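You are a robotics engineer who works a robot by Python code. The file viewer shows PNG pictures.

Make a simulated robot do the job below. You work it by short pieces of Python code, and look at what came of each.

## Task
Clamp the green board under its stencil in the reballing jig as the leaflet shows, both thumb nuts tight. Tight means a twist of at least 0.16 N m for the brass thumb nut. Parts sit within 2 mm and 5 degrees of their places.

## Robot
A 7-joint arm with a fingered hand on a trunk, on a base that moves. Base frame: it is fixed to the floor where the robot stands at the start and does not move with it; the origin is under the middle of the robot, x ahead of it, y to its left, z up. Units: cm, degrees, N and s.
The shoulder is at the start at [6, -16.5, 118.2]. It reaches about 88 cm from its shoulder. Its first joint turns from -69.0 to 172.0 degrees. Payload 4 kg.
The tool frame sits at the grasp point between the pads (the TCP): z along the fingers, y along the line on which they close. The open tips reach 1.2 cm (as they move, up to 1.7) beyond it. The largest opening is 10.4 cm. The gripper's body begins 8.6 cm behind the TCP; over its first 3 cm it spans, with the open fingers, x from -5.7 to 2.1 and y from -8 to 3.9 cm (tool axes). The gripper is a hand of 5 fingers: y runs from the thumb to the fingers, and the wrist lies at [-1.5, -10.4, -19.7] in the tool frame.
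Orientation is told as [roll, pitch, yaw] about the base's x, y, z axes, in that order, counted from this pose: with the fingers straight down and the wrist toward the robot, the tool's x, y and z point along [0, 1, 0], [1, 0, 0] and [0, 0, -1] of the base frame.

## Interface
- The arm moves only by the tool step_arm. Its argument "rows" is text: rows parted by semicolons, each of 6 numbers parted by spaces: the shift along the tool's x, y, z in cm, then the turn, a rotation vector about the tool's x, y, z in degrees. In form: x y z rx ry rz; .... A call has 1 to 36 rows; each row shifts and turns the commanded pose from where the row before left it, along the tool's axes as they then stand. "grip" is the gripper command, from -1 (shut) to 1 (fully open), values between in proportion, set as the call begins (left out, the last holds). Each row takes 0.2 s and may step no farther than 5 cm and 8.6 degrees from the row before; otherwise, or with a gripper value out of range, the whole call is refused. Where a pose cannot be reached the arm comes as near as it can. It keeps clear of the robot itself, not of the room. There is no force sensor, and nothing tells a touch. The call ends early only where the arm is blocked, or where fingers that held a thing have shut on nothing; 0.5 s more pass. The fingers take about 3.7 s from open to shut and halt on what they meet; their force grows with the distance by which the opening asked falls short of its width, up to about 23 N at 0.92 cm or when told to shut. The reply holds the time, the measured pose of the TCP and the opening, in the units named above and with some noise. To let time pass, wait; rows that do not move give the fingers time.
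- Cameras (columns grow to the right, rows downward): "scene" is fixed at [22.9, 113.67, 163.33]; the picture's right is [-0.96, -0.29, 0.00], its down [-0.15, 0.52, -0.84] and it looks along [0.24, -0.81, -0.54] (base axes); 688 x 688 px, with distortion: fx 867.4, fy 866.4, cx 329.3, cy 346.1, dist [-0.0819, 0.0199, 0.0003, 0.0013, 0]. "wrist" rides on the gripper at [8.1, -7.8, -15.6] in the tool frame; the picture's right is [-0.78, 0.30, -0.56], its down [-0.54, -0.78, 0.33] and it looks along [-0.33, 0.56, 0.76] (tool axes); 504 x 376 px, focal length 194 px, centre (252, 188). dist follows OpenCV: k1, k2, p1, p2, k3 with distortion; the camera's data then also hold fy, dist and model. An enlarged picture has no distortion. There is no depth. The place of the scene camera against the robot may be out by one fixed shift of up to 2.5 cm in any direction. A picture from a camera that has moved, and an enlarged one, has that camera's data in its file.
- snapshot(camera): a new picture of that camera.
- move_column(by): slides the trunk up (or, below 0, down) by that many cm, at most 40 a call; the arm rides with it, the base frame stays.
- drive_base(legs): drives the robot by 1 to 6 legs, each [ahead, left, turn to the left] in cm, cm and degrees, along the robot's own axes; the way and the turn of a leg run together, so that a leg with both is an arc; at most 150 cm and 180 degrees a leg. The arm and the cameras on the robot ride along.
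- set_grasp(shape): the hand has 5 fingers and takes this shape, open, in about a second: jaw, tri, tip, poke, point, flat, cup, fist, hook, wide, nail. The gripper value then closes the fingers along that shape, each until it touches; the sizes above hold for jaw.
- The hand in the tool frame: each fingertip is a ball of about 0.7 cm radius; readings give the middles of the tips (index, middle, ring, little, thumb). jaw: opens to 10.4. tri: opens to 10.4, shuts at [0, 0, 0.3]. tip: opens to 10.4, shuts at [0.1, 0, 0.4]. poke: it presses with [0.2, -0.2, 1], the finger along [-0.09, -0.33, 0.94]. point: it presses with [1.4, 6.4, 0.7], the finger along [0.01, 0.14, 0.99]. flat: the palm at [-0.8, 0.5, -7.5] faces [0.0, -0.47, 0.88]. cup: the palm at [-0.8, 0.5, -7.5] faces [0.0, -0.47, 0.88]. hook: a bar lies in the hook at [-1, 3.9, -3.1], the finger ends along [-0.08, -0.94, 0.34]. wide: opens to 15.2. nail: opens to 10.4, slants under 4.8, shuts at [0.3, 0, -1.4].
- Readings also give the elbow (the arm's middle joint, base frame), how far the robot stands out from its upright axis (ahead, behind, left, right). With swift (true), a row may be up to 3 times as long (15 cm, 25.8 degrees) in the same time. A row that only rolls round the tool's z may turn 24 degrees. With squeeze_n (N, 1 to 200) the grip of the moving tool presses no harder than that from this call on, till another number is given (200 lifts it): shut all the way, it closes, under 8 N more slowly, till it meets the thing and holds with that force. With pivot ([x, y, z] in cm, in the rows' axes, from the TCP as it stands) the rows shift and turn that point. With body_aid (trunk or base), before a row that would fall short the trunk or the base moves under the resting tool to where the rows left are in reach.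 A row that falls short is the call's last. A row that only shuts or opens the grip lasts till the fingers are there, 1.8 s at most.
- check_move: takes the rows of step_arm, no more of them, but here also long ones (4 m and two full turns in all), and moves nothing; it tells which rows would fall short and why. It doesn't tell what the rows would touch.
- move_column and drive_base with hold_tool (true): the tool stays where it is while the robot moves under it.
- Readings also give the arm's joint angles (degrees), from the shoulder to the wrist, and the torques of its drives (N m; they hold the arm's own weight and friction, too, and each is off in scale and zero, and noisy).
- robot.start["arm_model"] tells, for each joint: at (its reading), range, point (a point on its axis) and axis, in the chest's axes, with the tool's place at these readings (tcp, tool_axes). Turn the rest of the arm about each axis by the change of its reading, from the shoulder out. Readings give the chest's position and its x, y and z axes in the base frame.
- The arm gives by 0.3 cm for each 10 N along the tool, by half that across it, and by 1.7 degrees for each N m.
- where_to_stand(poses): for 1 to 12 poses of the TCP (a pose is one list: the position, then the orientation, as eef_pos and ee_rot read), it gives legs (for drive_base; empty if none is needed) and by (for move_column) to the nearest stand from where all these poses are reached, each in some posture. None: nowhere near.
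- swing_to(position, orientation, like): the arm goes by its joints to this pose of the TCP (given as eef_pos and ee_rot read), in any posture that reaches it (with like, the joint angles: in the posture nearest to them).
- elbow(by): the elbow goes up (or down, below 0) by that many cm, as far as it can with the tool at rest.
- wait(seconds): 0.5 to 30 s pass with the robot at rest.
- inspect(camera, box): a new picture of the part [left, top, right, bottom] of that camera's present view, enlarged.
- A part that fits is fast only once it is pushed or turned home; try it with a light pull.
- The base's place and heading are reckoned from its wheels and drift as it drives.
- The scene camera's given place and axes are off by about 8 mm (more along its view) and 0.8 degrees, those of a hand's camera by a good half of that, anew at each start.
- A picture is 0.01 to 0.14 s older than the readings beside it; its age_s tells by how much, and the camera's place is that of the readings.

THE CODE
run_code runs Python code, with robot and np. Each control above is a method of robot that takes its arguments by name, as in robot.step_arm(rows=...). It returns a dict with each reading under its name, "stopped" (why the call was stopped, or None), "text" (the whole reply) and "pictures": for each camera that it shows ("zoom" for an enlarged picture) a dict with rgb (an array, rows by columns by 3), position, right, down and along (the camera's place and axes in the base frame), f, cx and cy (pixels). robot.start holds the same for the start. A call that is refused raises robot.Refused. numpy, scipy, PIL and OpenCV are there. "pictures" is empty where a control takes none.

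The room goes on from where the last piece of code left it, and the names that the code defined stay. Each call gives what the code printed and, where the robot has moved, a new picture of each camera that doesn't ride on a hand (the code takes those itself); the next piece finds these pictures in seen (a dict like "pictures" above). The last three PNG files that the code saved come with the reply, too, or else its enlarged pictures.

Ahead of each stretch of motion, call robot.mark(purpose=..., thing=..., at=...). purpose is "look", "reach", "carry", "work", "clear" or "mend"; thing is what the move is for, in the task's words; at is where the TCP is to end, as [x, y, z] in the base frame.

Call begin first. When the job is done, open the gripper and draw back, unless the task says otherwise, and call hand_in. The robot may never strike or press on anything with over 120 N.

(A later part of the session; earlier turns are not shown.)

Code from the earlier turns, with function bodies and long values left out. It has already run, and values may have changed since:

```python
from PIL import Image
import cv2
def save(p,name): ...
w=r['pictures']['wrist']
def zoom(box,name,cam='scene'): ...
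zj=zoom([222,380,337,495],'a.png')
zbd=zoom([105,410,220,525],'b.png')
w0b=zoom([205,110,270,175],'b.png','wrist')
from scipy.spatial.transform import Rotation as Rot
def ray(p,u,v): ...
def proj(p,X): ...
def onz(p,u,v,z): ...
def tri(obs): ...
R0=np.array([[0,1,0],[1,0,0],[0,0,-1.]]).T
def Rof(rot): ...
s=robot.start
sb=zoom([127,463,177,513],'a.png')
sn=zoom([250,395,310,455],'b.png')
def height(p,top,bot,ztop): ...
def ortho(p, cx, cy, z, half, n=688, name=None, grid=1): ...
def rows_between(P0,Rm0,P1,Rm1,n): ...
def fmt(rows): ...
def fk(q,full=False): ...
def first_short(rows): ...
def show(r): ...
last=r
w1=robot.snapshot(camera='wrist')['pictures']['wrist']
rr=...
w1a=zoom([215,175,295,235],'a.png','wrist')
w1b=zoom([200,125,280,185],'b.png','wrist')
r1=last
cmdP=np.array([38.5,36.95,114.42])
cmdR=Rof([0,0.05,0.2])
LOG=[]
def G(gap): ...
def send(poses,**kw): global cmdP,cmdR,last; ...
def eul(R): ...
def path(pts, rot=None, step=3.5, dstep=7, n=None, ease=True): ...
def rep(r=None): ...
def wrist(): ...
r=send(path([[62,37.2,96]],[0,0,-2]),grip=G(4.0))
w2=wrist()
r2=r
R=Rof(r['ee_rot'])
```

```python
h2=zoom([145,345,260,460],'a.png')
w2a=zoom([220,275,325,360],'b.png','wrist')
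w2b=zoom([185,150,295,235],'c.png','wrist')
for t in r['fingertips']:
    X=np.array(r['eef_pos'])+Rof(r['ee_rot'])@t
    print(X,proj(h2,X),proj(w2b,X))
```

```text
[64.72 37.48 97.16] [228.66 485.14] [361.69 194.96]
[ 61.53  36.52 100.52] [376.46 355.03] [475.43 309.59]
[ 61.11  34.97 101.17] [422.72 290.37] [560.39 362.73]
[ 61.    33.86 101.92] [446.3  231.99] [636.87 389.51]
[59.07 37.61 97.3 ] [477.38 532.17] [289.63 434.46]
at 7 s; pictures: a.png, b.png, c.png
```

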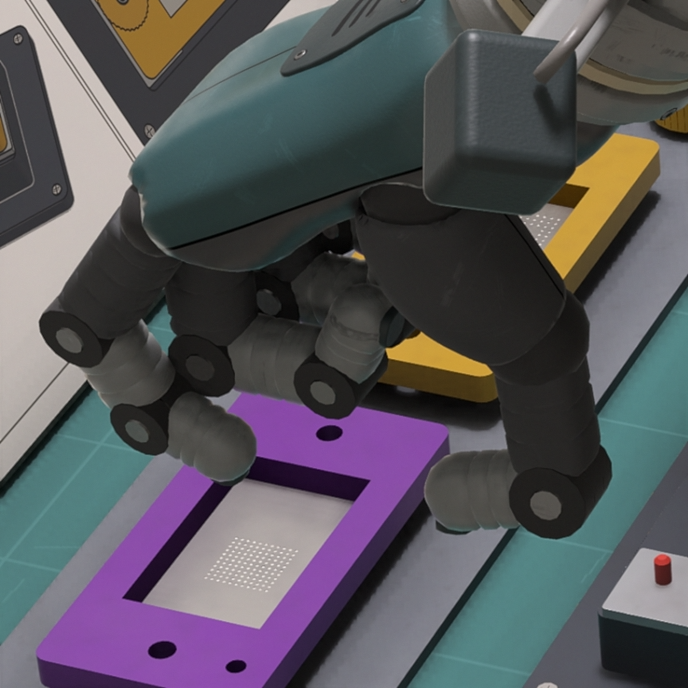

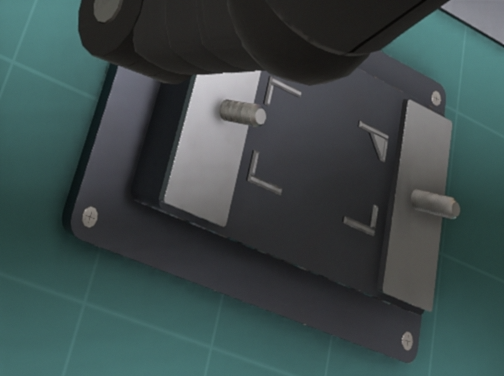

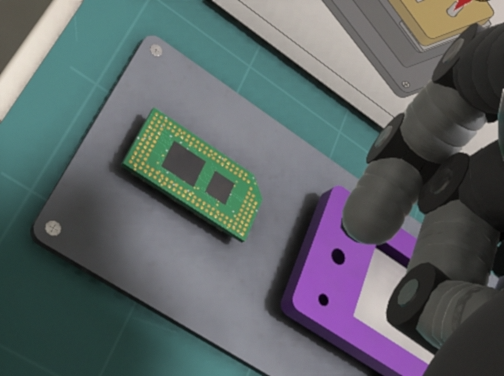

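```python
from scipy.optimize import least_squares
OBS=[]  # (view, picture, name, u, v)
def add(view,p,**kw):
    for k,(u,v) in kw.items(): OBS.append((view,p,k,u,v))
add('sc',zj,A=(87,482),B=(400,551),C=(597,208))
add('sc',sn,S1=(208,463),S2=(468,58),RP=(67,497),N1=(149,485),N2=(378,531),N3=(541,268),N4=(319,223))
add('sc',zbd,T1=(42,537),T2=(380,619),P1=(402.5,261),PK=(476.5,277.5))
add('sc',sb,b1=(86,440),b2=(326,497),b3=(580,160),b4=(412,120),b5=(313,149))
add('w0',w0b,A=(185,65),B=(123,150),C=(329,312),RP=(228,91),S2=(353,207))
add('w1',w1a,A=(170,79.5),B=(104,216),RP=(224.5,127),S1=(224,153),N1=(243,159),N2=(217,211),N3=(313,277),N4=(333,223))
add('w1',w1b,T1=(156,61),T2=(80.5,171),P1=(292,220.5),PK=(278.5,247),b1=(154,96.5),b2=(131,133),b3=(219,198))
add('w2',w2a,B=(90,217),C=(407,341),S1=(260,117),S2=(456.5,210.5),N2=(249,179),N3=(375,236),N4=(389,134))
add('w2',w2b,T1=(156,50),T2=(53,228),P1=(338,256.5),PK=(323,299.5),b1=(155,108),b2=(123,163),b3=(244,239))
VIEW={'sc':zj,'w0':w,'w1':w1,'w2':w2}
def Rc(p): 
    M=np.array([p['right'],p['down'],p['along']]).T;u,_,vt=np.linalg.svd(M);return u@vt
def ba(free=('w0',),sp=0.08,sr=0.12):
    names=sorted({o[2] for o in OBS});views=list(VIEW)
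    X0=np.array([tri([(o[1],o[3],o[4]) for o in OBS if o[2]==n])[0] for n in names])
    def cams(x):
        m=x[:6];out={}
        for i,v in enumerate(views):
            d=x[6+6*i:12+6*i];R=Rc(VIEW[v]);P=np.array(VIEW[v]['position'],float)
            if v!='sc': P=P+R@m[:3];R=R@Rot.from_rotvec(np.radians(m[3:])).as_matrix()
            out[v]=(P+d[:3],Rot.from_rotvec(np.radians(d[3:])).as_matrix()@R)
        return out
    nv=6+6*len(views)
    def res(x):
        c=cams(x);X=dict(zip(names,x[nv:].reshape(-1,3)));e=[]
        for v,p,n,u,vv in OBS:
            d=c[v][1].T@(X[n]-c[v][0]);sg=max(1.0,p['f']/6000)
            e+=[(p['cx']+p['f']*d[0]/d[2]-u)/sg,(p['cy']+p['f']*d[1]/d[2]-vv)/sg]
        e+=list(x[:3]/0.35)+list(x[3:6]/0.35)
        for i,v in enumerate(views):
            d=x[6+6*i:12+6*i]
            a,b=(1.5,0.6) if v=='sc' else ((0.4,0.3) if v in free else (sp,sr))
            e+=list(d[:3]/a)+list(d[3:]/b)
        for grp in (['A','B','C'],['S1','S2'],['N1','N2','N3','N4'],['T1','T2'],['b1','b2','b3','b4','b5'],['P1','PK']):
            for g in grp[1:]: e.append((X[g][2]-X[grp[0]][2])/0.01)
        e.append((np.linalg.norm(X['S1']-X['S2'])-8.8)/0.1)
        return np.array(e)
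    for i,n in enumerate(names):
        if n in('b4','b5'): X0[i]=[71.5,35,85.7]
    x=least_squares(res,np.r_[np.zeros(nv),X0.ravel()]).x
    e=res(x);print('rms',np.sqrt(np.mean(e[:2*len(OBS)]**2)),'mount',x[:6])
    for i,v in enumerate(views): print(v,x[6+6*i:12+6*i])
    return cams(x),dict(zip(names,x[nv:].reshape(-1,3))),x[:6]
OBS=[o for o in OBS if o[2] not in('b4','b5')]
def ba_fix(): pass
add('sc',sb,b4=(412,120),b5=(313,149));add('w2',w2b,b4=(263,199),b5=(255,175))
CAM,LM,MNT=ba()
for k,v in LM.items(): print(k,v)
print(np.linalg.norm(LM['S1']-LM['S2']),np.linalg.norm(LM['A']-LM['B']),np.linalg.norm(LM['C']-LM['B']))
def fixed(p,c):
    q=dict(p);q['position']=c[0];q['right'],q['down'],q['along']=c[1].T;return q
H=fixed(h2,CAM['sc']);W=fixed(w2b,CAM['w2']);Wa=fixed(w2a,CAM['w2'])
R=Rof(r2['ee_rot'])
for n,a,b in [('idx tip',(H,224,449),(W,372,213)),('idx dip',(H,136,431),(W,382,143)),('mid dip',(H,322,392),(W,407,291)),('mid pip',(H,198,368),(W,440,180)),('th ip',(H,544,505),(Wa,103,8))]:
    X,e=tri([a,b]);print(n,X,e,R.T@(X-r2['eef_pos']))
```

```text
rms 0.5434690141894534 mount [ 0.09 -0.07 -0.02  0.23 -0.52  0.18]
sc [-1.01  0.59 -1.52 -0.29 -0.69 -0.18]
w0 [ 0.01 -0.   -0.07 -0.04  0.03  0.01]
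w1 [-0.    0.02  0.02  0.04  0.02 -0.  ]
w2 [ 0.01 -0.02 -0.01  0.04 -0.02  0.02]
A [61.37 29.13 84.93]
B [53.61 29.45 84.93]
C [53.08 15.77 84.93]
N1 [58.86 25.06 86.53]
N2 [55.86 25.21 86.53]
N3 [55.62 19.6  86.53]
N4 [58.65 19.46 86.53]
P1 [69.72 31.81 86.35]
PK [67.82 31.88 86.35]
RP [59.25 26.72 87.46]
S1 [57.36 26.83 88.48]
S2 [57.02 18.09 88.48]
T1 [74.28 41.07 84.77]
T2 [65.92 41.39 84.77]
b1 [71.35 40.37 85.79]
b2 [68.75 40.47 85.79]
b3 [68.57 35.36 85.79]
b4 [70.44 35.24 85.79]
b5 [71.18 35.9  85.79]
8.744247962641316 7.773766472350114 13.687665278854844
idx tip [64.47 37.29 97.22] [0.03, 0.03] [-0.03  2.54 -1.5 ]
idx dip [66.19 37.66 97.51] [0.07, 0.07] [ 0.39  4.25 -1.8 ]
mid dip [62.14 37.1  99.  ] [0.0, 0.0] [-0.31  0.22 -3.27]
mid pip [65.07 36.82 98.83] [0.0, 0.0] [-0.49  3.16 -3.11]
th ip [56.77 38.31 98.11] [0.05, 0.05] [ 0.71 -5.19 -2.37]
at 7 s; pictures: none, as the robot has not moved
```

```python
ha=zoom([160,398,196,434],'a.png')
hb=zoom([210,405,250,445],'b.png')
hc=zoom([215,180,305,295],'c.png','wrist')
for p_,r_ in((w,s),(w1,r1),(w2,r2)):
    p,Rt=fk(np.array(r_['joint angles']));Ch=np.array(r_['chest axes']).T
    P=Ch@p+r_['chest position'];Rt=Ch@Rt
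    print(P,r_['eef_pos'],eul(Rt),Rt.T@(p_['position']-P))
SB=fixed(sb,CAM['sc'])
print('rest',onz(SB,166,489,84.77),onz(SB,331,528,84.77),onz(SB,525,268,84.77))
```

```text
[ 20.64  23.28 114.35] [20.81, 23.3, 114.46] [-0.01  0.1   0.04] [  8.22  -7.57 -15.36]
[ 38.27  37.   114.31] [38.43, 37.01, 114.22] [0.03 0.19 0.2 ] [  8.11  -7.49 -15.43]
[61.76 37.29 95.9 ] [61.92, 37.41, 95.73] [-0.11 -0.04 -1.95] [  8.04  -7.64 -15.41]
rest [70.94 39.81 84.77] [69.15 39.87 84.77] [69.   35.92 84.77]
at 7 s; pictures: a.png, b.png, c.png
```

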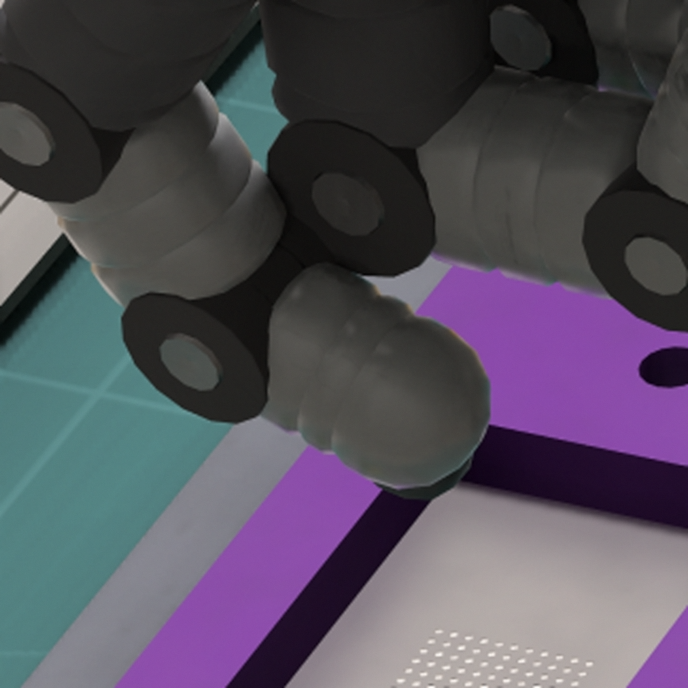

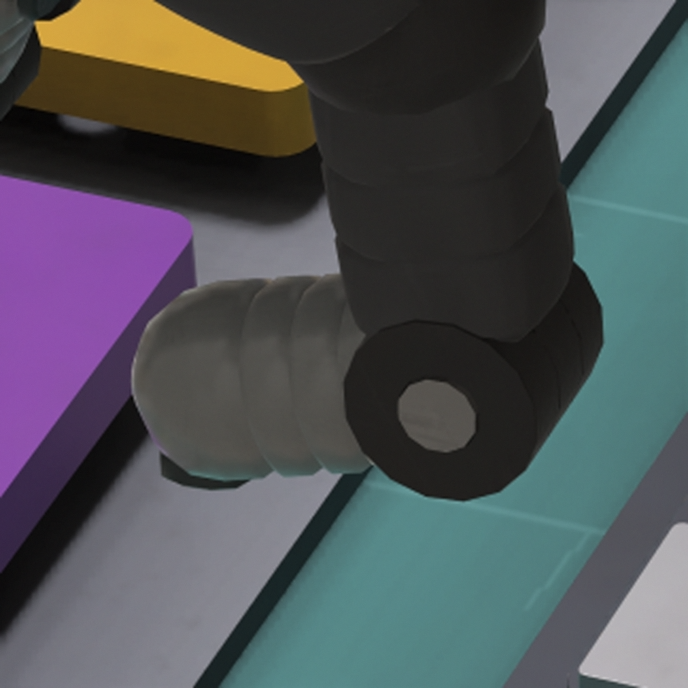

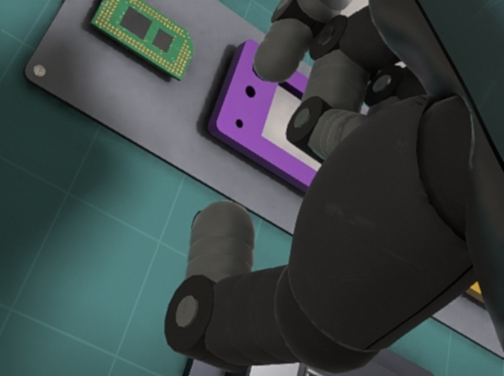

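```python
def WF(p):
    R=Rc(p);P=np.array(p['position'])+R@MNT[:3];return fixed(p,(P,R@Rot.from_rotvec(np.radians(MNT[3:])).as_matrix()))
def SF(p): return fixed(p,CAM['sc'])
def over(p,balls=(),pts=(),lines=(),name=None,k=1):
    im=cv2.resize(p['rgb'].astype(np.uint8),None,fx=k,fy=k,interpolation=cv2.INTER_CUBIC) if k!=1 else p['rgb'].astype(np.uint8).copy()
    I=lambda X:tuple(np.round((proj(p,X)*k+(k-1)/2)*16).astype(int).tolist())
    for X,rad in balls:
        d=np.array(X)-p['position'];d/=np.linalg.norm(d);a=np.cross(d,[0,0,1.]);a/=np.linalg.norm(a);b=np.cross(d,a)
        for t in np.linspace(0,2*np.pi,36,endpoint=False): cv2.circle(im,I(X+rad*(a*np.cos(t)+b*np.sin(t))),16,(255,0,0),-1,cv2.LINE_AA,4)
    for X in pts: cv2.circle(im,I(X),24,(255,0,255),-1,cv2.LINE_AA,4)
    for L in lines:
        for a,b in zip(L[:-1],L[1:]): cv2.line(im,I(a),I(b),(0,255,255),1,cv2.LINE_AA,4)
    if name: Image.fromarray(im).save(name)
    return im
R=Rof(r2['ee_rot'])
Xi,e=tri([(SF(ha),403,401),(WF(w2b),374,212)]);print(Xi,e,R.T@(Xi-r2['eef_pos']))
Xt,e=tri([(SF(hb),233,379),(WF(hc),222,232)]);print(Xt,e,R.T@(Xt-r2['eef_pos']))
over(SF(ha),[(Xi,0.58)],name='a.png');over(SF(hb),[(Xt,0.72)],name='b.png');over(WF(hc),[(Xi,0.58),(Xt,0.72)],name='c.png',k=2);
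```

```text
[64.51 37.26 97.24] [0.02, 0.02] [-0.07  2.59 -1.52]
[58.97 37.51 97.41] [0.03, 0.03] [-0.01 -2.96 -1.67]
at 7 s; pictures: a.png, b.png, c.png
```

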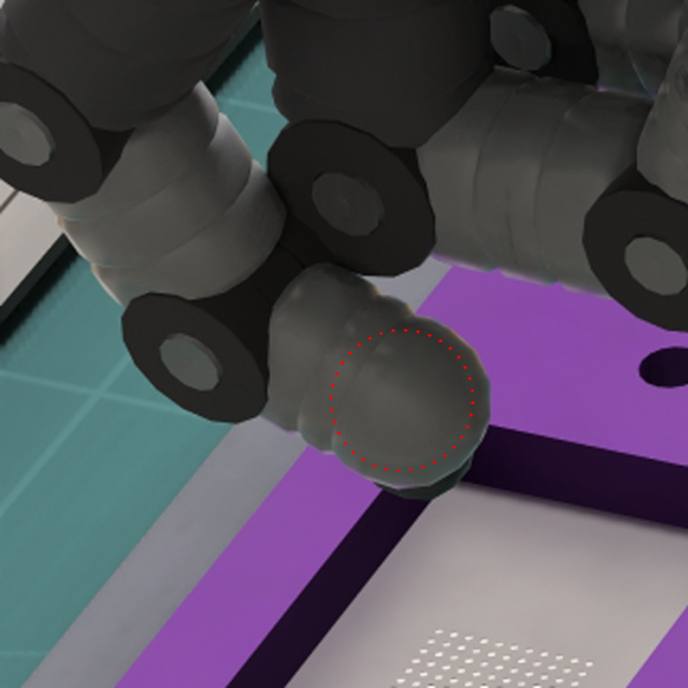

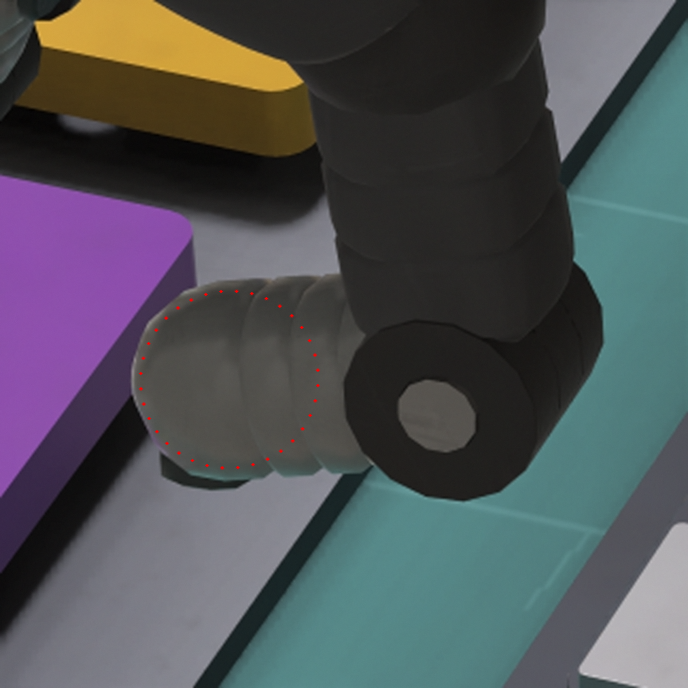

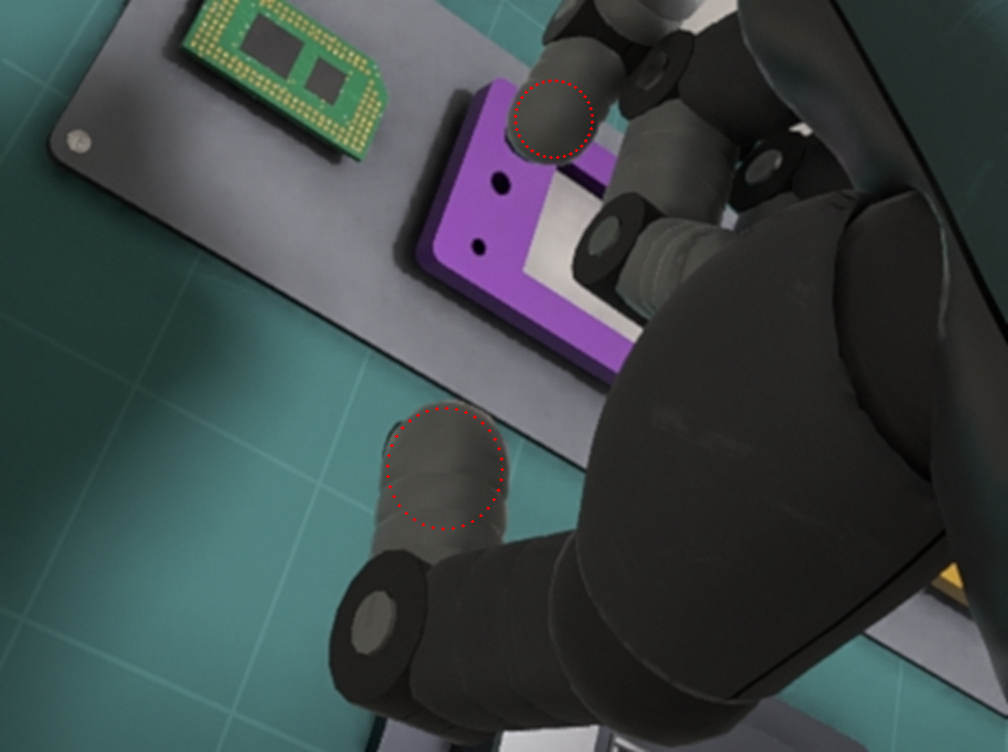

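```python
Ms=[Rof(r_['ee_rot']).T@Rc(p_) for p_,r_ in((w,s),(w1,r1),(w2,r2))]
MC=Rot.from_matrix(Ms).mean().as_matrix();CC=np.array([8.07,-7.73,-15.45])
def vis(p=None):
    p=p or wrist();R=Rc(p)@MC.T;return np.array(p['position'])-R@CC,R
def rep(r=None):
    global VP,VR
    r=r or last;VP,VR=vis()
    print('t',r['clock'],'stop',r['stopped'],'cmd',cmdP,eul(cmdR),'| meas',r['eef_pos'],r['ee_rot'],'| vis',VP,eul(VR),'\n   gap',r['finger_gap'],'idx',r['fingertips'][0],'th',r['fingertips'][4],'q',r['joint angles'],'tq',r['joint torques'])
rep()
bc=(LM['b1']+LM['b3'])/2;byaw=np.degrees(np.arctan2(*(LM['b2']-LM['b3'])[[1,0]]))-90;jyaw=np.degrees(np.arctan2(*(LM['S1']-LM['S2'])[[1,0]]))-90
print(bc,byaw,jyaw)
goal=np.array([bc[0],bc[1]-0.14,84.6])
off=cmdP-VP
r=send(path([goal+off+[-1,0,8],goal+off+[0,0,1.8]],[0,0,-2.2],step=3));rep()
w3=zoom([195,175,305,290],'a.png','wrist');h3=zoom([100,410,215,525],'b.png')
over(WF(w3),pts=[LM[k] for k in('b1','b2','b3','b4','b5','T1','T2','PK','P1')],balls=[(VP+VR@r['fingertips'][0],0.69),(VP+VR@r['fingertips'][4],0.79)],name='a.png',k=2)
over(SF(h3),pts=[LM[k] for k in('b1','b2','b3','b4','b5','T1','T2')],balls=[(VP+VR@r['fingertips'][0],0.69),(VP+VR@r['fingertips'][4],0.79)],name='b.png');
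```

```text
t 6.7 stop None cmd [62.  37.2 96. ] [ 0.  0. -2.] | meas [61.92, 37.41, 95.73] [-0.1, 0.2, -2.0] | vis [61.83 37.25 95.86] [-0.17  0.06 -1.83] 
   gap 4.1 idx [0.17, 2.79, -1.44] th [0.1, -2.86, -1.56] q [90.5, -9.6, -94.5, 94.3, -125.5, 95.9, -74.5] tq [11.26, -0.13, 7.06, -0.44, -1.02, 0.22, 0.03]
[69.96 37.86 85.79] -2.0874063856802536 -2.2113438474250984
t 8.5 stop None cmd [70.13 37.67 86.54] [ 0.   0.  -2.2] | meas [69.89, 37.6, 86.31] [-0.1, 0.2, -2.0] | vis [69.86 37.8  86.43] [-0.16  0.13 -1.93] 
   gap 4.1 idx [0.17, 2.79, -1.44] th [0.1, -2.86, -1.56] q [77.4, -10.1, -96.9, 76.1, -138.3, 84.1, -85.9] tq [12.48, -2.3, 6.31, 1.36, -1.18, 0.0, 0.08]
at 9 s; pictures: scene, a.png, b.png
```

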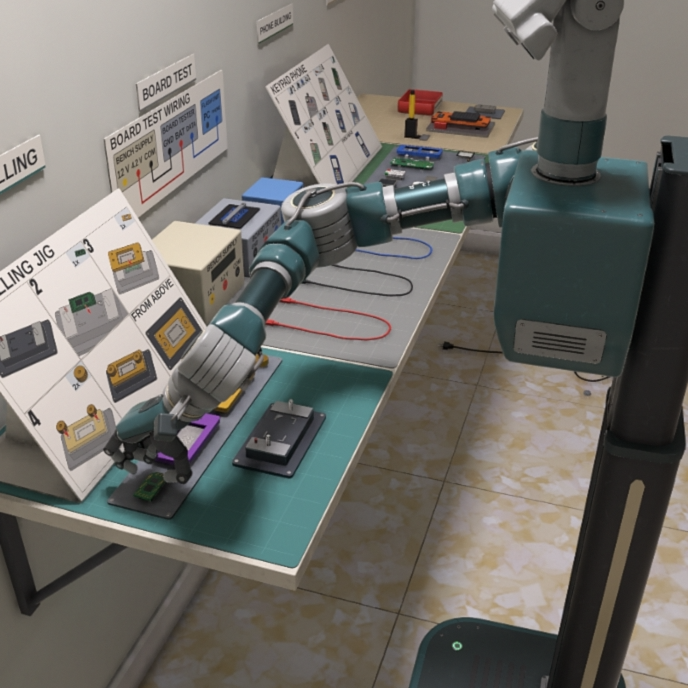

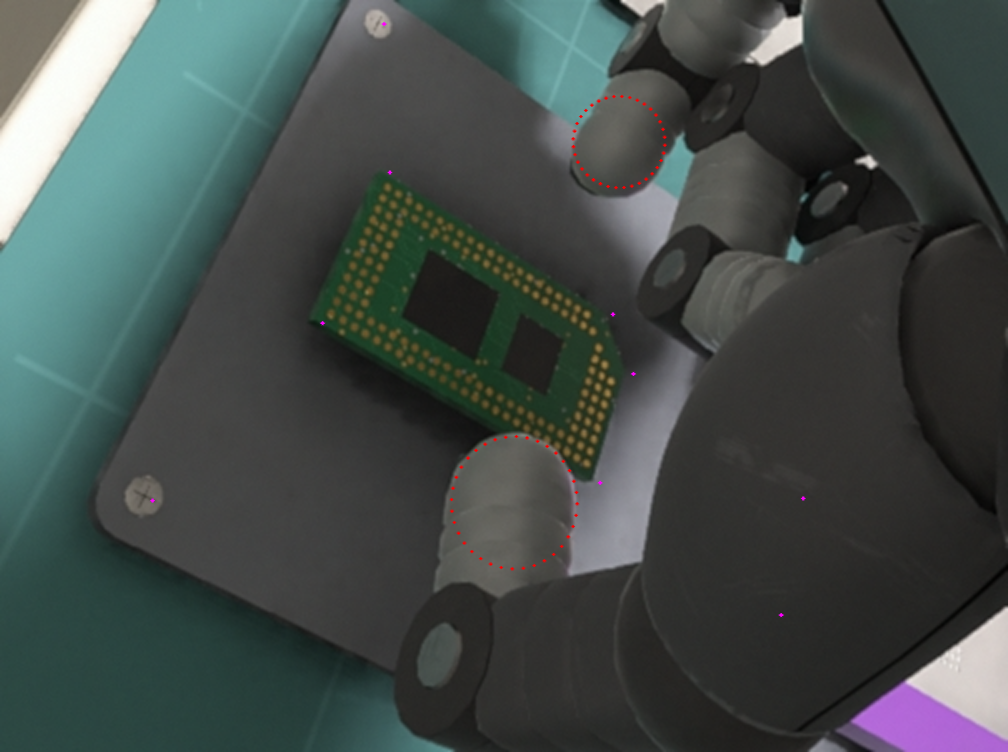

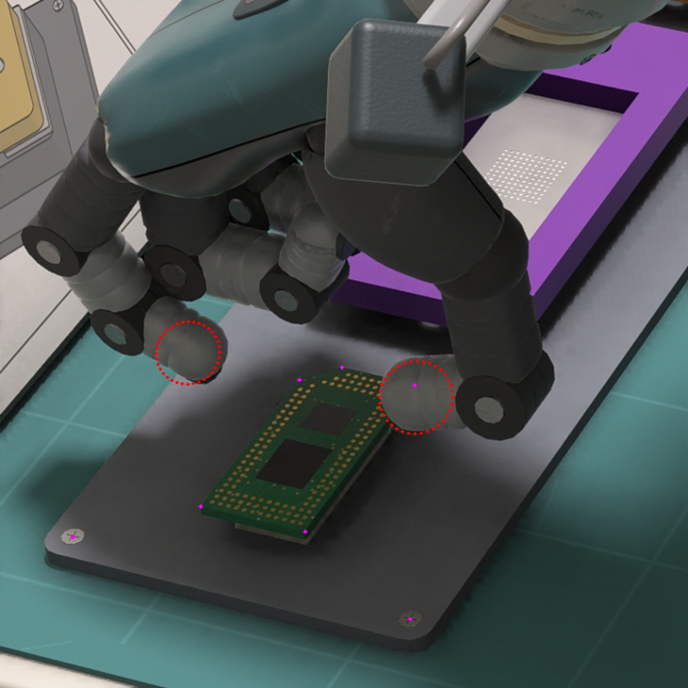

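```python
def add2(view,p,**kw): add(view,p,**{k:((u-.5)/2,(v-.5)/2) for k,(u,v) in kw.items()})
add2('w3',w3,T1=(377,24),T2=(144,496),b1=(380,171),b2=(310,320),b3=(591,480),b4=(624,372),b5=(604,313))
VIEW['w3']=w3
add('sc',ha,i2=(403,401));add('sc',hb,t2=(233,379));add2('w2',hc,i2=(553,118),t2=(445,469))
add('sc',h3,i3=(196,351),t3=(417,394));add2('w3',w3,i3=(618,150),t3=(511,501))
CAM,LM,MNT=ba()
for k,v in LM.items(): print(k,v)
for p_,a,b in((w2,'i2','t2'),(w3,'i3','t3')):
    P,R=vis(p_);print(R.T@(LM[a]-P),R.T@(LM[b]-P))
print(np.linalg.norm(LM['S1']-LM['S2']),(LM['b1']+LM['b3'])/2,(LM['i3']+LM['t3'])/2)
```

```text
rms 0.536236918500484 mount [ 0.08 -0.06 -0.01  0.27 -0.57  0.1 ]
sc [-1.02  0.67 -1.4  -0.26 -0.61 -0.11]
w0 [-0.   -0.03 -0.07 -0.05  0.03  0.  ]
w1 [-0.01  0.02  0.01  0.04  0.04 -0.01]
w2 [ 0.    0.02 -0.03  0.06 -0.02  0.02]
w3 [ 0.01 -0.04  0.02 -0.02 -0.02  0.01]
A [61.4  29.18 84.87]
B [53.63 29.49 84.87]
C [53.12 15.8  84.87]
N1 [58.89 25.1  86.47]
N2 [55.89 25.25 86.47]
N3 [55.65 19.63 86.47]
N4 [58.69 19.5  86.47]
P1 [69.76 31.87 86.28]
PK [67.85 31.94 86.28]
RP [59.28 26.76 87.4 ]
S1 [57.38 26.87 88.42]
S2 [57.06 18.12 88.42]
T1 [74.32 41.14 84.68]
T2 [65.95 41.45 84.68]
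b1 [71.37 40.45 85.72]
b2 [68.77 40.56 85.72]
b3 [68.6  35.43 85.72]
b4 [70.47 35.31 85.72]
b5 [71.21 35.97 85.72]
i2 [64.54 37.32 97.18]
i3 [72.65 37.71 87.65]
t2 [58.98 37.52 97.35]
t3 [67.06 37.95 87.91]
[ 0.15  2.71 -1.33] [ 0.18 -2.85 -1.49]
[-0.    2.79 -1.23] [ 0.05 -2.81 -1.48]
8.74936826914833 [69.98 37.94 85.72] [69.85 37.83 87.78]
at 9 s; pictures: none, as the robot has not moved
```

```python
r=send(path([cmdP+[0.08,0.1,-1.77]],n=4));rep()
def hold(n=1): return [(cmdP.copy(),cmdR.copy())]*n
r=send(hold(1),grip=-1,squeeze_n=5);rep()
w4=zoom([205,190,295,275],'a.png','wrist');h4=zoom([120,450,190,520],'b.png')
B5=[LM[k] for k in('b1','b2','b3','b4','b5')]
over(WF(w4),pts=B5,name='a.png',k=2);over(SF(h4),pts=B5,name='b.png');
```

```text
t 9.7 stop None cmd [70.21 37.77 84.77] [ 0.   0.  -2.2] | meas [69.99, 37.92, 84.64] [-0.1, 0.2, -2.4] | vis [69.93 37.9  84.72] [-0.23  0.21 -2.39] 
   gap 4.1 idx [0.17, 2.79, -1.44] th [0.1, -2.86, -1.56] q [73.2, -10.6, -95.0, 74.1, -142.6, 84.5, -87.4] tq [12.03, -2.75, 5.85, 1.75, -1.21, -0.03, 0.08]
t 11.4 stop None cmd [70.21 37.77 84.77] [ 0.   0.  -2.2] | meas [69.78, 37.8, 84.65] [-0.1, 0.2, -2.4] | vis [69.95 37.85 84.74] [-0.1   0.17 -2.37] 
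   gap 1.99 idx [0.21, 1.64, -1.36] th [0.17, -2.03, -1.54] q [73.3, -10.5, -95.0, 74.2, -142.6, 84.5, -87.4] tq [12.15, -2.96, 5.68, 0.66, -0.9, 0.03, 0.03]
at 11 s; pictures: scene, a.png, b.png
```

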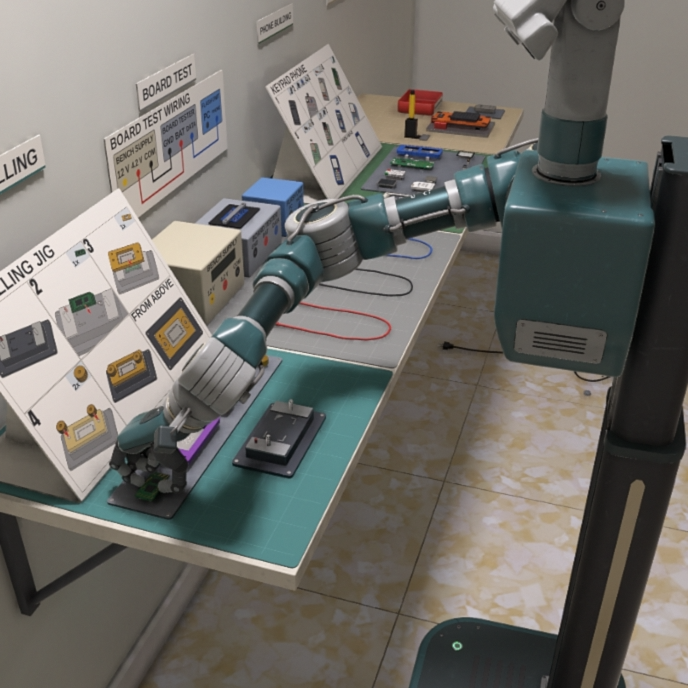

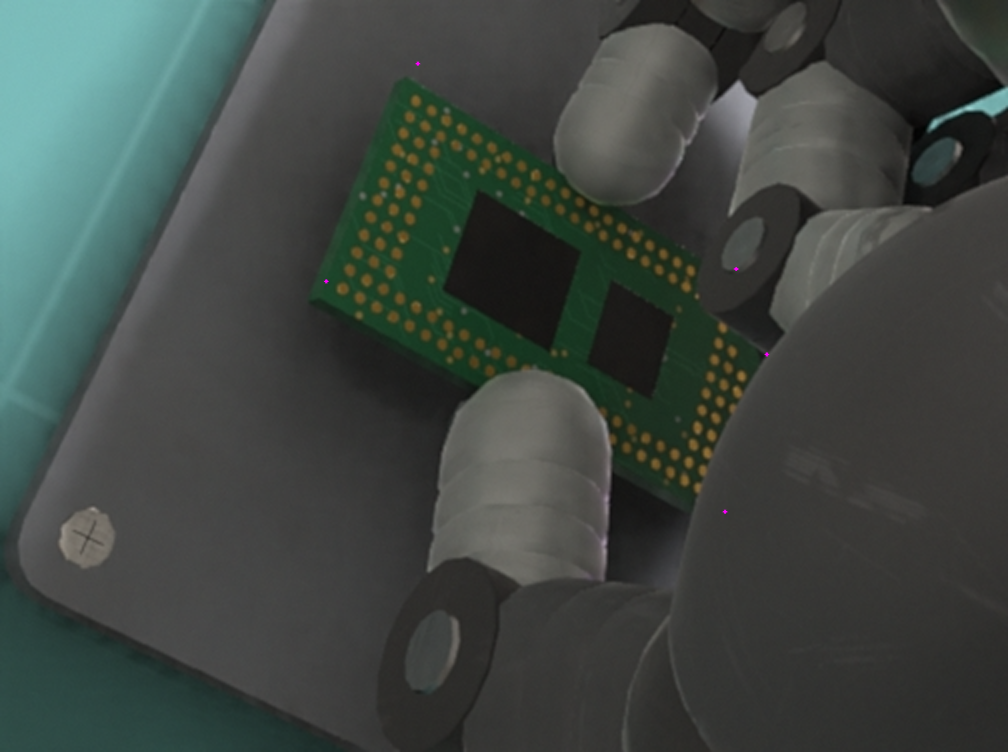

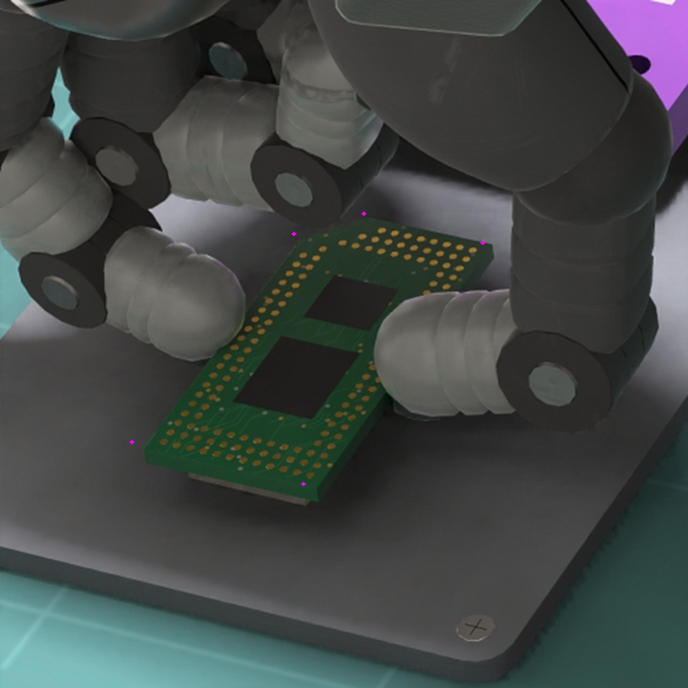

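```python
from scipy.ndimage import map_coordinates,gaussian_filter
def Rz(a): return Rot.from_euler('z',a,degrees=True).as_matrix()
def E(a): return Rot.from_euler('xyz',a,degrees=True).as_matrix()
bc=(LM['b1']+LM['b3'])/2;byaw=np.degrees(np.arctan2(*(LM['b2']-LM['b3'])[[1,0]]))-90
BL={k:Rz(-byaw)@(LM[k]-bc) for k in('b1','b2','b3','b4','b5')}
gx,gy=np.meshgrid(np.arange(-1.2,1.21,0.03),np.arange(-2.45,2.46,0.03));m_=~((gx>0.4)&(gy<-1.7)&(gx-gy>3.0));BG=np.stack([gx[m_],gy[m_],0*gx[m_]],-1)
def feat(p,X,sig):
    sc=p['f']/np.linalg.norm(X-p['position']);im=np.log(p['rgb'].astype(float)+8)
    return [gaussian_filter(f,sig*sc) for f in (im[...,0]-im[...,2],im[...,1]-im[...,2])]
def samp(F,p,X):
    uv=proj(p,X);return np.stack([map_coordinates(f,[uv[:,1],uv[:,0]],order=1,mode='nearest') for f in F],-1)
def fitboard(ps,x0):
    refs={'s':SF(sb),'w':WF(w3)};x=np.array(x0,float);X0=bc+BG@Rz(byaw).T
    for sig in(0.15,0.08,0.04,0.025):
        T=[samp(feat(refs[k],bc,sig),refs[k],X0) for k,p in ps];F=[feat(p,x[:3],sig) for k,p in ps]
        def res(x):
            X=x[:3]+BG@E(x[3:]).T;return np.concatenate([(samp(f,p,X)-t).ravel() for f,(k,p),t in zip(F,ps,T)])
        o=least_squares(res,x,loss='cauchy',f_scale=0.08,x_scale=[.1,.1,.1,2,2,2],diff_step=None);x=o.x
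    print('fit',x,'med',np.median(abs(o.fun)));return x
xb=fitboard([('s',SF(h4)),('w',WF(w4))],list(bc+[-0.18,0.05,0])+[0,0,byaw])
print('in hand',VR.T@(xb[:3]-VP))
robot.mark(purpose='carry',thing='green board',at=[57.4,22.3,85.7])
r=send(path([cmdP+[0,0,1.6]],n=2,ease=False));rep()
w5=zoom([205,190,295,275],'a.png','wrist');h5=zoom([118,440,188,510],'b.png')
xb=fitboard([('s',SF(h5)),('w',WF(w5))],xb+[0,0,1.6,0,0,0]);print('in hand',VR.T@(xb[:3]-VP))
def bpts(x): return [x[:3]+E(x[3:])@BL[k] for k in('b1','b2','b3','b4','b5')]
over(WF(w5),pts=bpts(xb),name='a.png',k=2);over(SF(h5),pts=bpts(xb),name='b.png');
```

```text
fit [69.9  37.85 85.58 -0.32 -0.35 -0.69] med 0.05523916862976849
in hand [-0.   -0.06 -0.84]
t 12.2 stop None cmd [70.21 37.77 86.37] [ 0.   0.  -2.2] | meas [69.9, 37.83, 86.12] [-0.1, 0.2, -2.4] | vis [69.82 37.78 86.09] [-0.01  0.14 -2.45] 
   gap 2.0 idx [0.21, 1.64, -1.36] th [0.17, -2.03, -1.54] q [74.7, -10.2, -94.0, 75.5, -141.4, 85.8, -87.6] tq [12.7, -2.78, 6.71, 1.64, -0.97, 0.15, -0.01]
fit [69.8  37.83 86.92 -8.12 -0.5   0.96] med 0.0645319277156057
in hand [ 0.05 -0.02 -0.82]
at 12 s; pictures: scene, a.png, b.png
```

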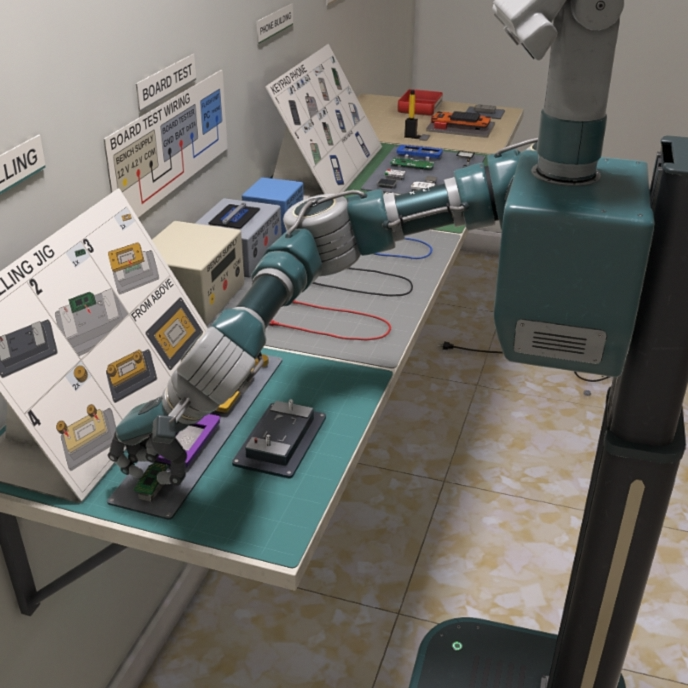

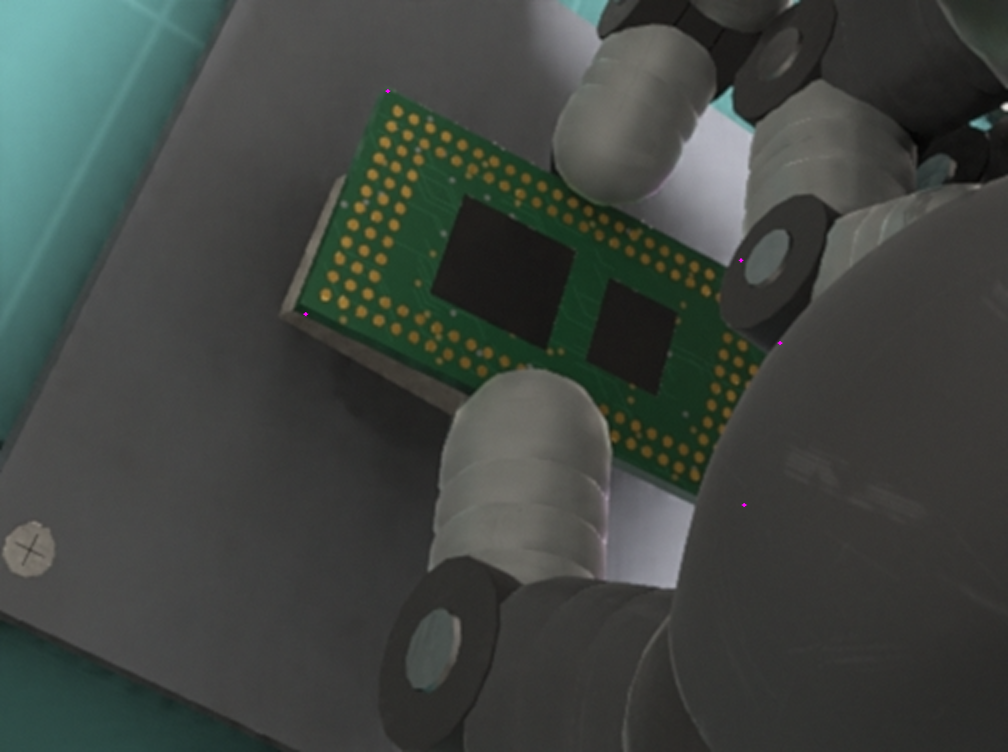

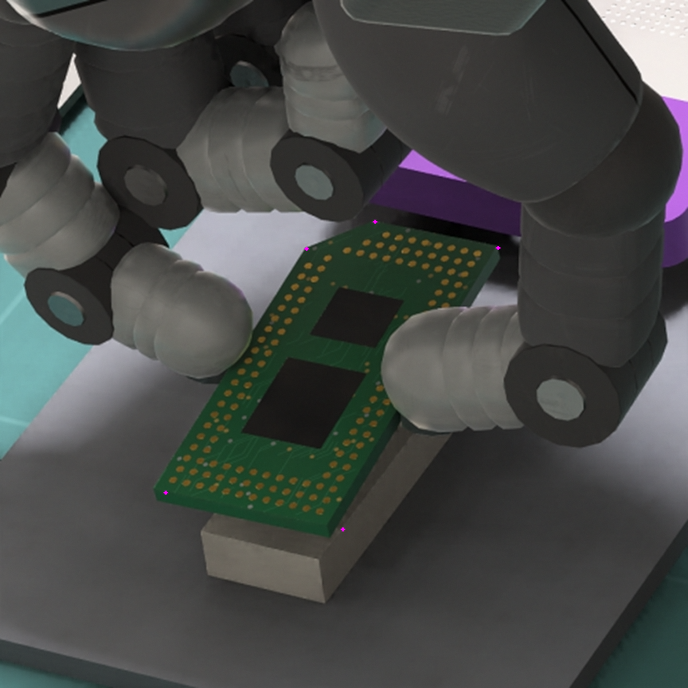

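```python
for k,uv in dict(c1=(281,284),c2=(390,309),c3=(322,401),c4=(211,374),d1=(357,199),d2=(446,220),d3=(403,279),d4=(313,257)).items():
    BL[k]=Rz(-byaw)@(onz(SF(sb),*uv,bc[2])-bc)
def fitpts(model,obs,x0,wshift=0.08,fixedpts=()):
    # obs: list of (kind,p,dict); wrist view gets a free small shift
    def res(x):
        e=[]
        for kind,p,d in obs:
            sh=x[6:9] if kind=='w' else 0
            for k,uv in d.items():
                X=x[:3]+E(x[3:6])@model[k] if k in model else LM[k]
                e+=list((proj(p,X+sh)-uv)/(1.5 if kind=='s' else 0.8))
        return np.r_[e,x[6:9]/wshift]
    o=least_squares(res,np.r_[x0,0,0,0]);print('fit',o.x,'rms',np.sqrt(np.mean(o.fun**2)).round(2));return o.x[:6]
def half(**kw): return {k:((u-.5)/2,(v-.5)/2) for k,(u,v) in kw.items()}
x4=fitpts(BL,[('s',SF(h4),dict(b1=(144,459),b2=(318,488),b3=(494,245),b4=(372,219),b5=(302,240))),('w',WF(w4),half(b1=(404,76),b2=(311,298),c4=(480,190),c1=(581,252),c2=(551,350),c3=(443,286),d4=(613,281),d1=(674,319),d2=(653,398),d3=(587,361),T2=(87,538)))],xb)
x5=fitpts(BL,[('s',SF(h5),dict(b1=(155,491),b2=(330,527),b3=(499,248),b4=(374,222),b5=(305,249))),('w',WF(w5),half(b1=(388,91),b2=(297,308),c4=(465,196),c1=(575,249),c2=(547,349),c3=(431,291),d4=(610,280),d1=(678,311),d2=(658,394),d3=(586,360),T2=(29,549)))],xb)
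fitboard([('s',SF(h4))],x4);fitboard([('w',WF(w4))],x4)
xs=fitboard([('s',SF(h5))],x5);xw=fitboard([('w',WF(w5))],x5)
h5b=zoom([128,455,174,501],'b.png');over(SF(h5b),pts=bpts(xs),name='b.png');over(WF(w5),pts=bpts(xw),name='a.png',k=2);
```

```text
fit [69.8  37.98 85.66 -1.03  1.83 -1.53  0.02  0.01  0.06] rms 1.2
fit [69.86 37.88 86.95 -8.1   1.15 -1.11 -0.11 -0.01 -0.06] rms 0.94
fit [69.85 37.91 85.64 -0.17 -0.27 -0.71] med 0.06710803160309092
fit [69.84 37.95 85.74  0.16  0.27 -0.82] med 0.03225196687721328
fit [69.83 37.96 87.04 -7.79  0.81 -0.95] med 0.060600176597714425
fit [69.73 37.88 87.01 -7.    1.02 -0.91] med 0.04431623934082167
at 12 s; pictures: b.png, a.png
```

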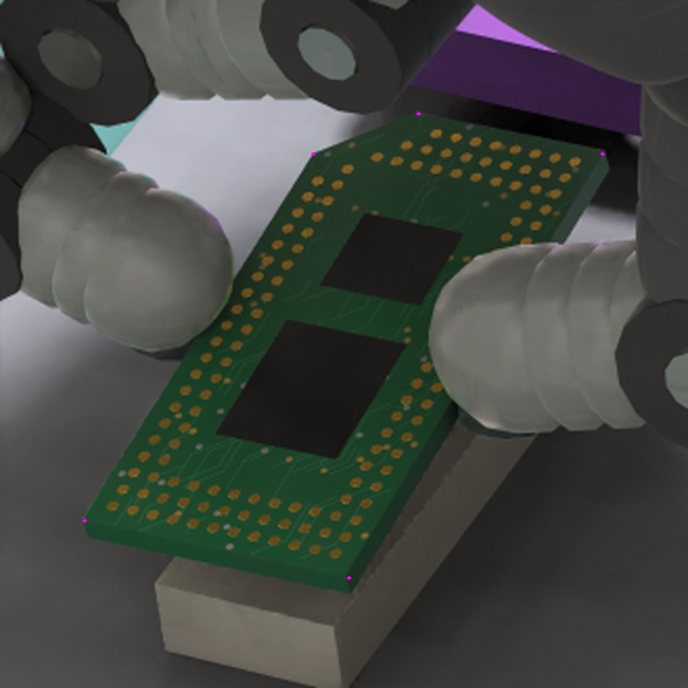

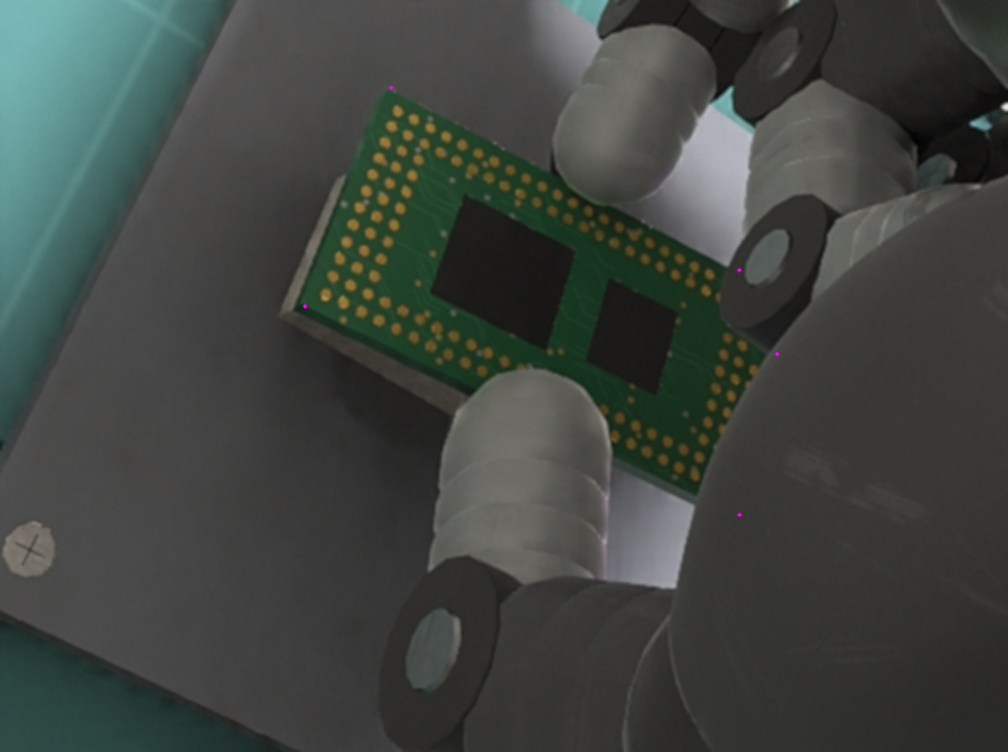

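```python
xb=np.array([69.75,37.88,86.98,-7.6,0.9,-0.95]);bh=VR.T@(xb[:3]-VP);bR=VR.T@E(xb[3:]);print(bh)
nc=np.array([57.25,22.43,86.35]);jyaw=-2.2
Rg=Rz(jyaw)@bR.T;print(eul(Rg))
Pg=nc+[0,0,0.25+1.3]-Rg@bh+[0.2,-0.03,0.1];print(Pg)
pp=path([cmdP+[0,0,6],Pg+[1,0,8],Pg],eul(Rg),step=3)
for p,_ in pp: print(p,end=' ')
r=send(pp);print();rep();print(r['fingertips'])
w6=zoom([175,165,315,305],'a.png','wrist');h6=zoom([235,375,325,465],'b.png')
JK=('A','B','C','N1','N2','N3','N4','S1','S2','RP')
over(WF(w6),pts=[LM[k] for k in JK],name='a.png',k=2);
x0=np.r_[VP+VR@bh,Rot.from_matrix(VR@bR).as_euler('xyz',degrees=True)];print(x0)
xs=fitboard([('s',SF(h6))],x0);xw=fitboard([('w',WF(w6))],x0)
```

```text
[ 0.1  -0.08 -0.89]
[ 7.61 -0.55 -3.79]
[57.54 22.41 87.11]
[70.19 37.75 86.79] [69.96 37.44 87.87] [69.26 36.52 89.19] [68.11 35.03 90.37] [66.64 33.13 91.27] [64.97 31.   91.86] [63.21 28.79 92.07] [61.48 26.65 91.87] [59.89 24.76 91.18] [58.64 23.35 90.02] [57.89 22.62 88.61] [57.6  22.43 87.52] [57.54 22.41 87.11] 
t 16.0 stop None cmd [57.54 22.41 87.11] [ 7.61 -0.55 -3.79] | meas [57.36, 22.48, 87.07] [7.5, -0.2, -4.1] | vis [57.42 22.45 87.11] [ 7.45 -0.22 -4.11] 
   gap 2.0 idx [0.21, 1.64, -1.36] th [0.17, -2.03, -1.54] q [73.7, 17.8, -100.0, 125.4, -148.2, 96.3, -65.0] tq [10.45, -0.56, 5.98, 2.33, -1.13, 0.11, -0.04]
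[[0.21, 1.64, -1.36], [-0.91, -0.26, -5.71], [-2.42, -0.5, -6.39], [-3.72, -0.58, -6.96], [0.17, -2.03, -1.54]]
[57.34 22.44 88.01 -0.15  0.34 -2.53]
fit [57.33 22.38 87.75 -1.73  0.44 -2.65] med 0.04830039137576966
fit [57.35 22.43 87.99 -1.28  0.08 -2.49] med 0.06205239202457763
at 16 s; pictures: scene, b.png, a.png
```

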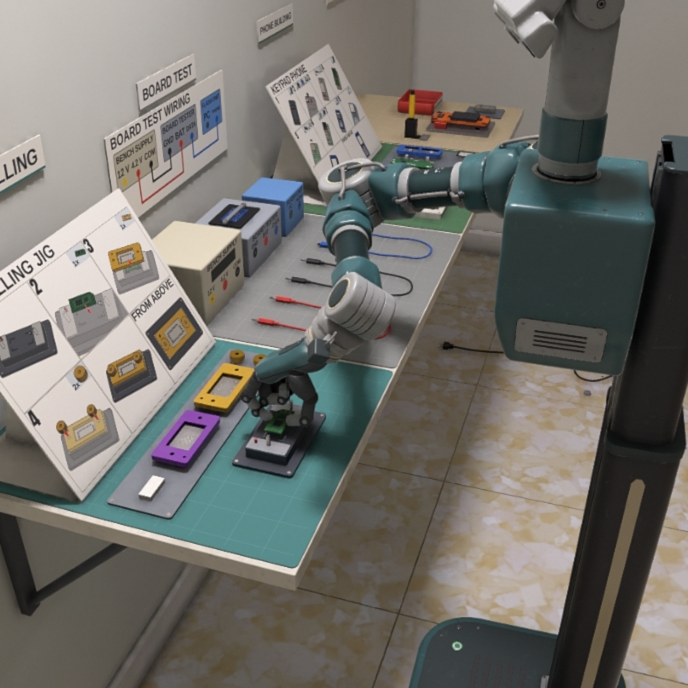

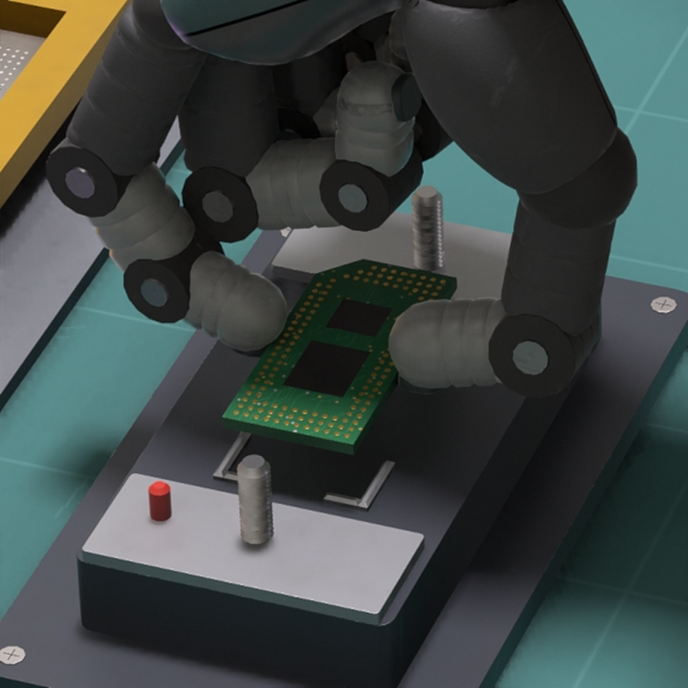

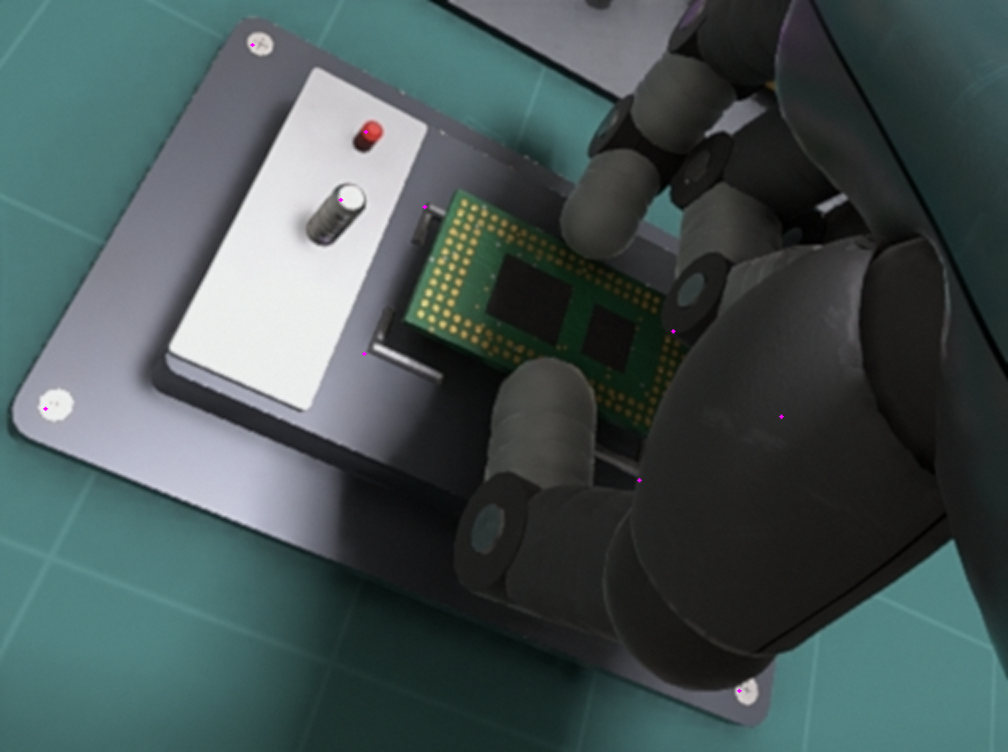

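```python
def zoom2(box,name):
    z=zoom(box,name,'wrist');over(z,name=name,k=2);return z
w6b=zoom2([200,180,275,240],'a.png');h6b=zoom([250,400,300,450],'b.png')
wl=zoom2([180,10,380,160],'c.png')
```

```text
at 16 s; pictures: a.png, b.png, c.png
```

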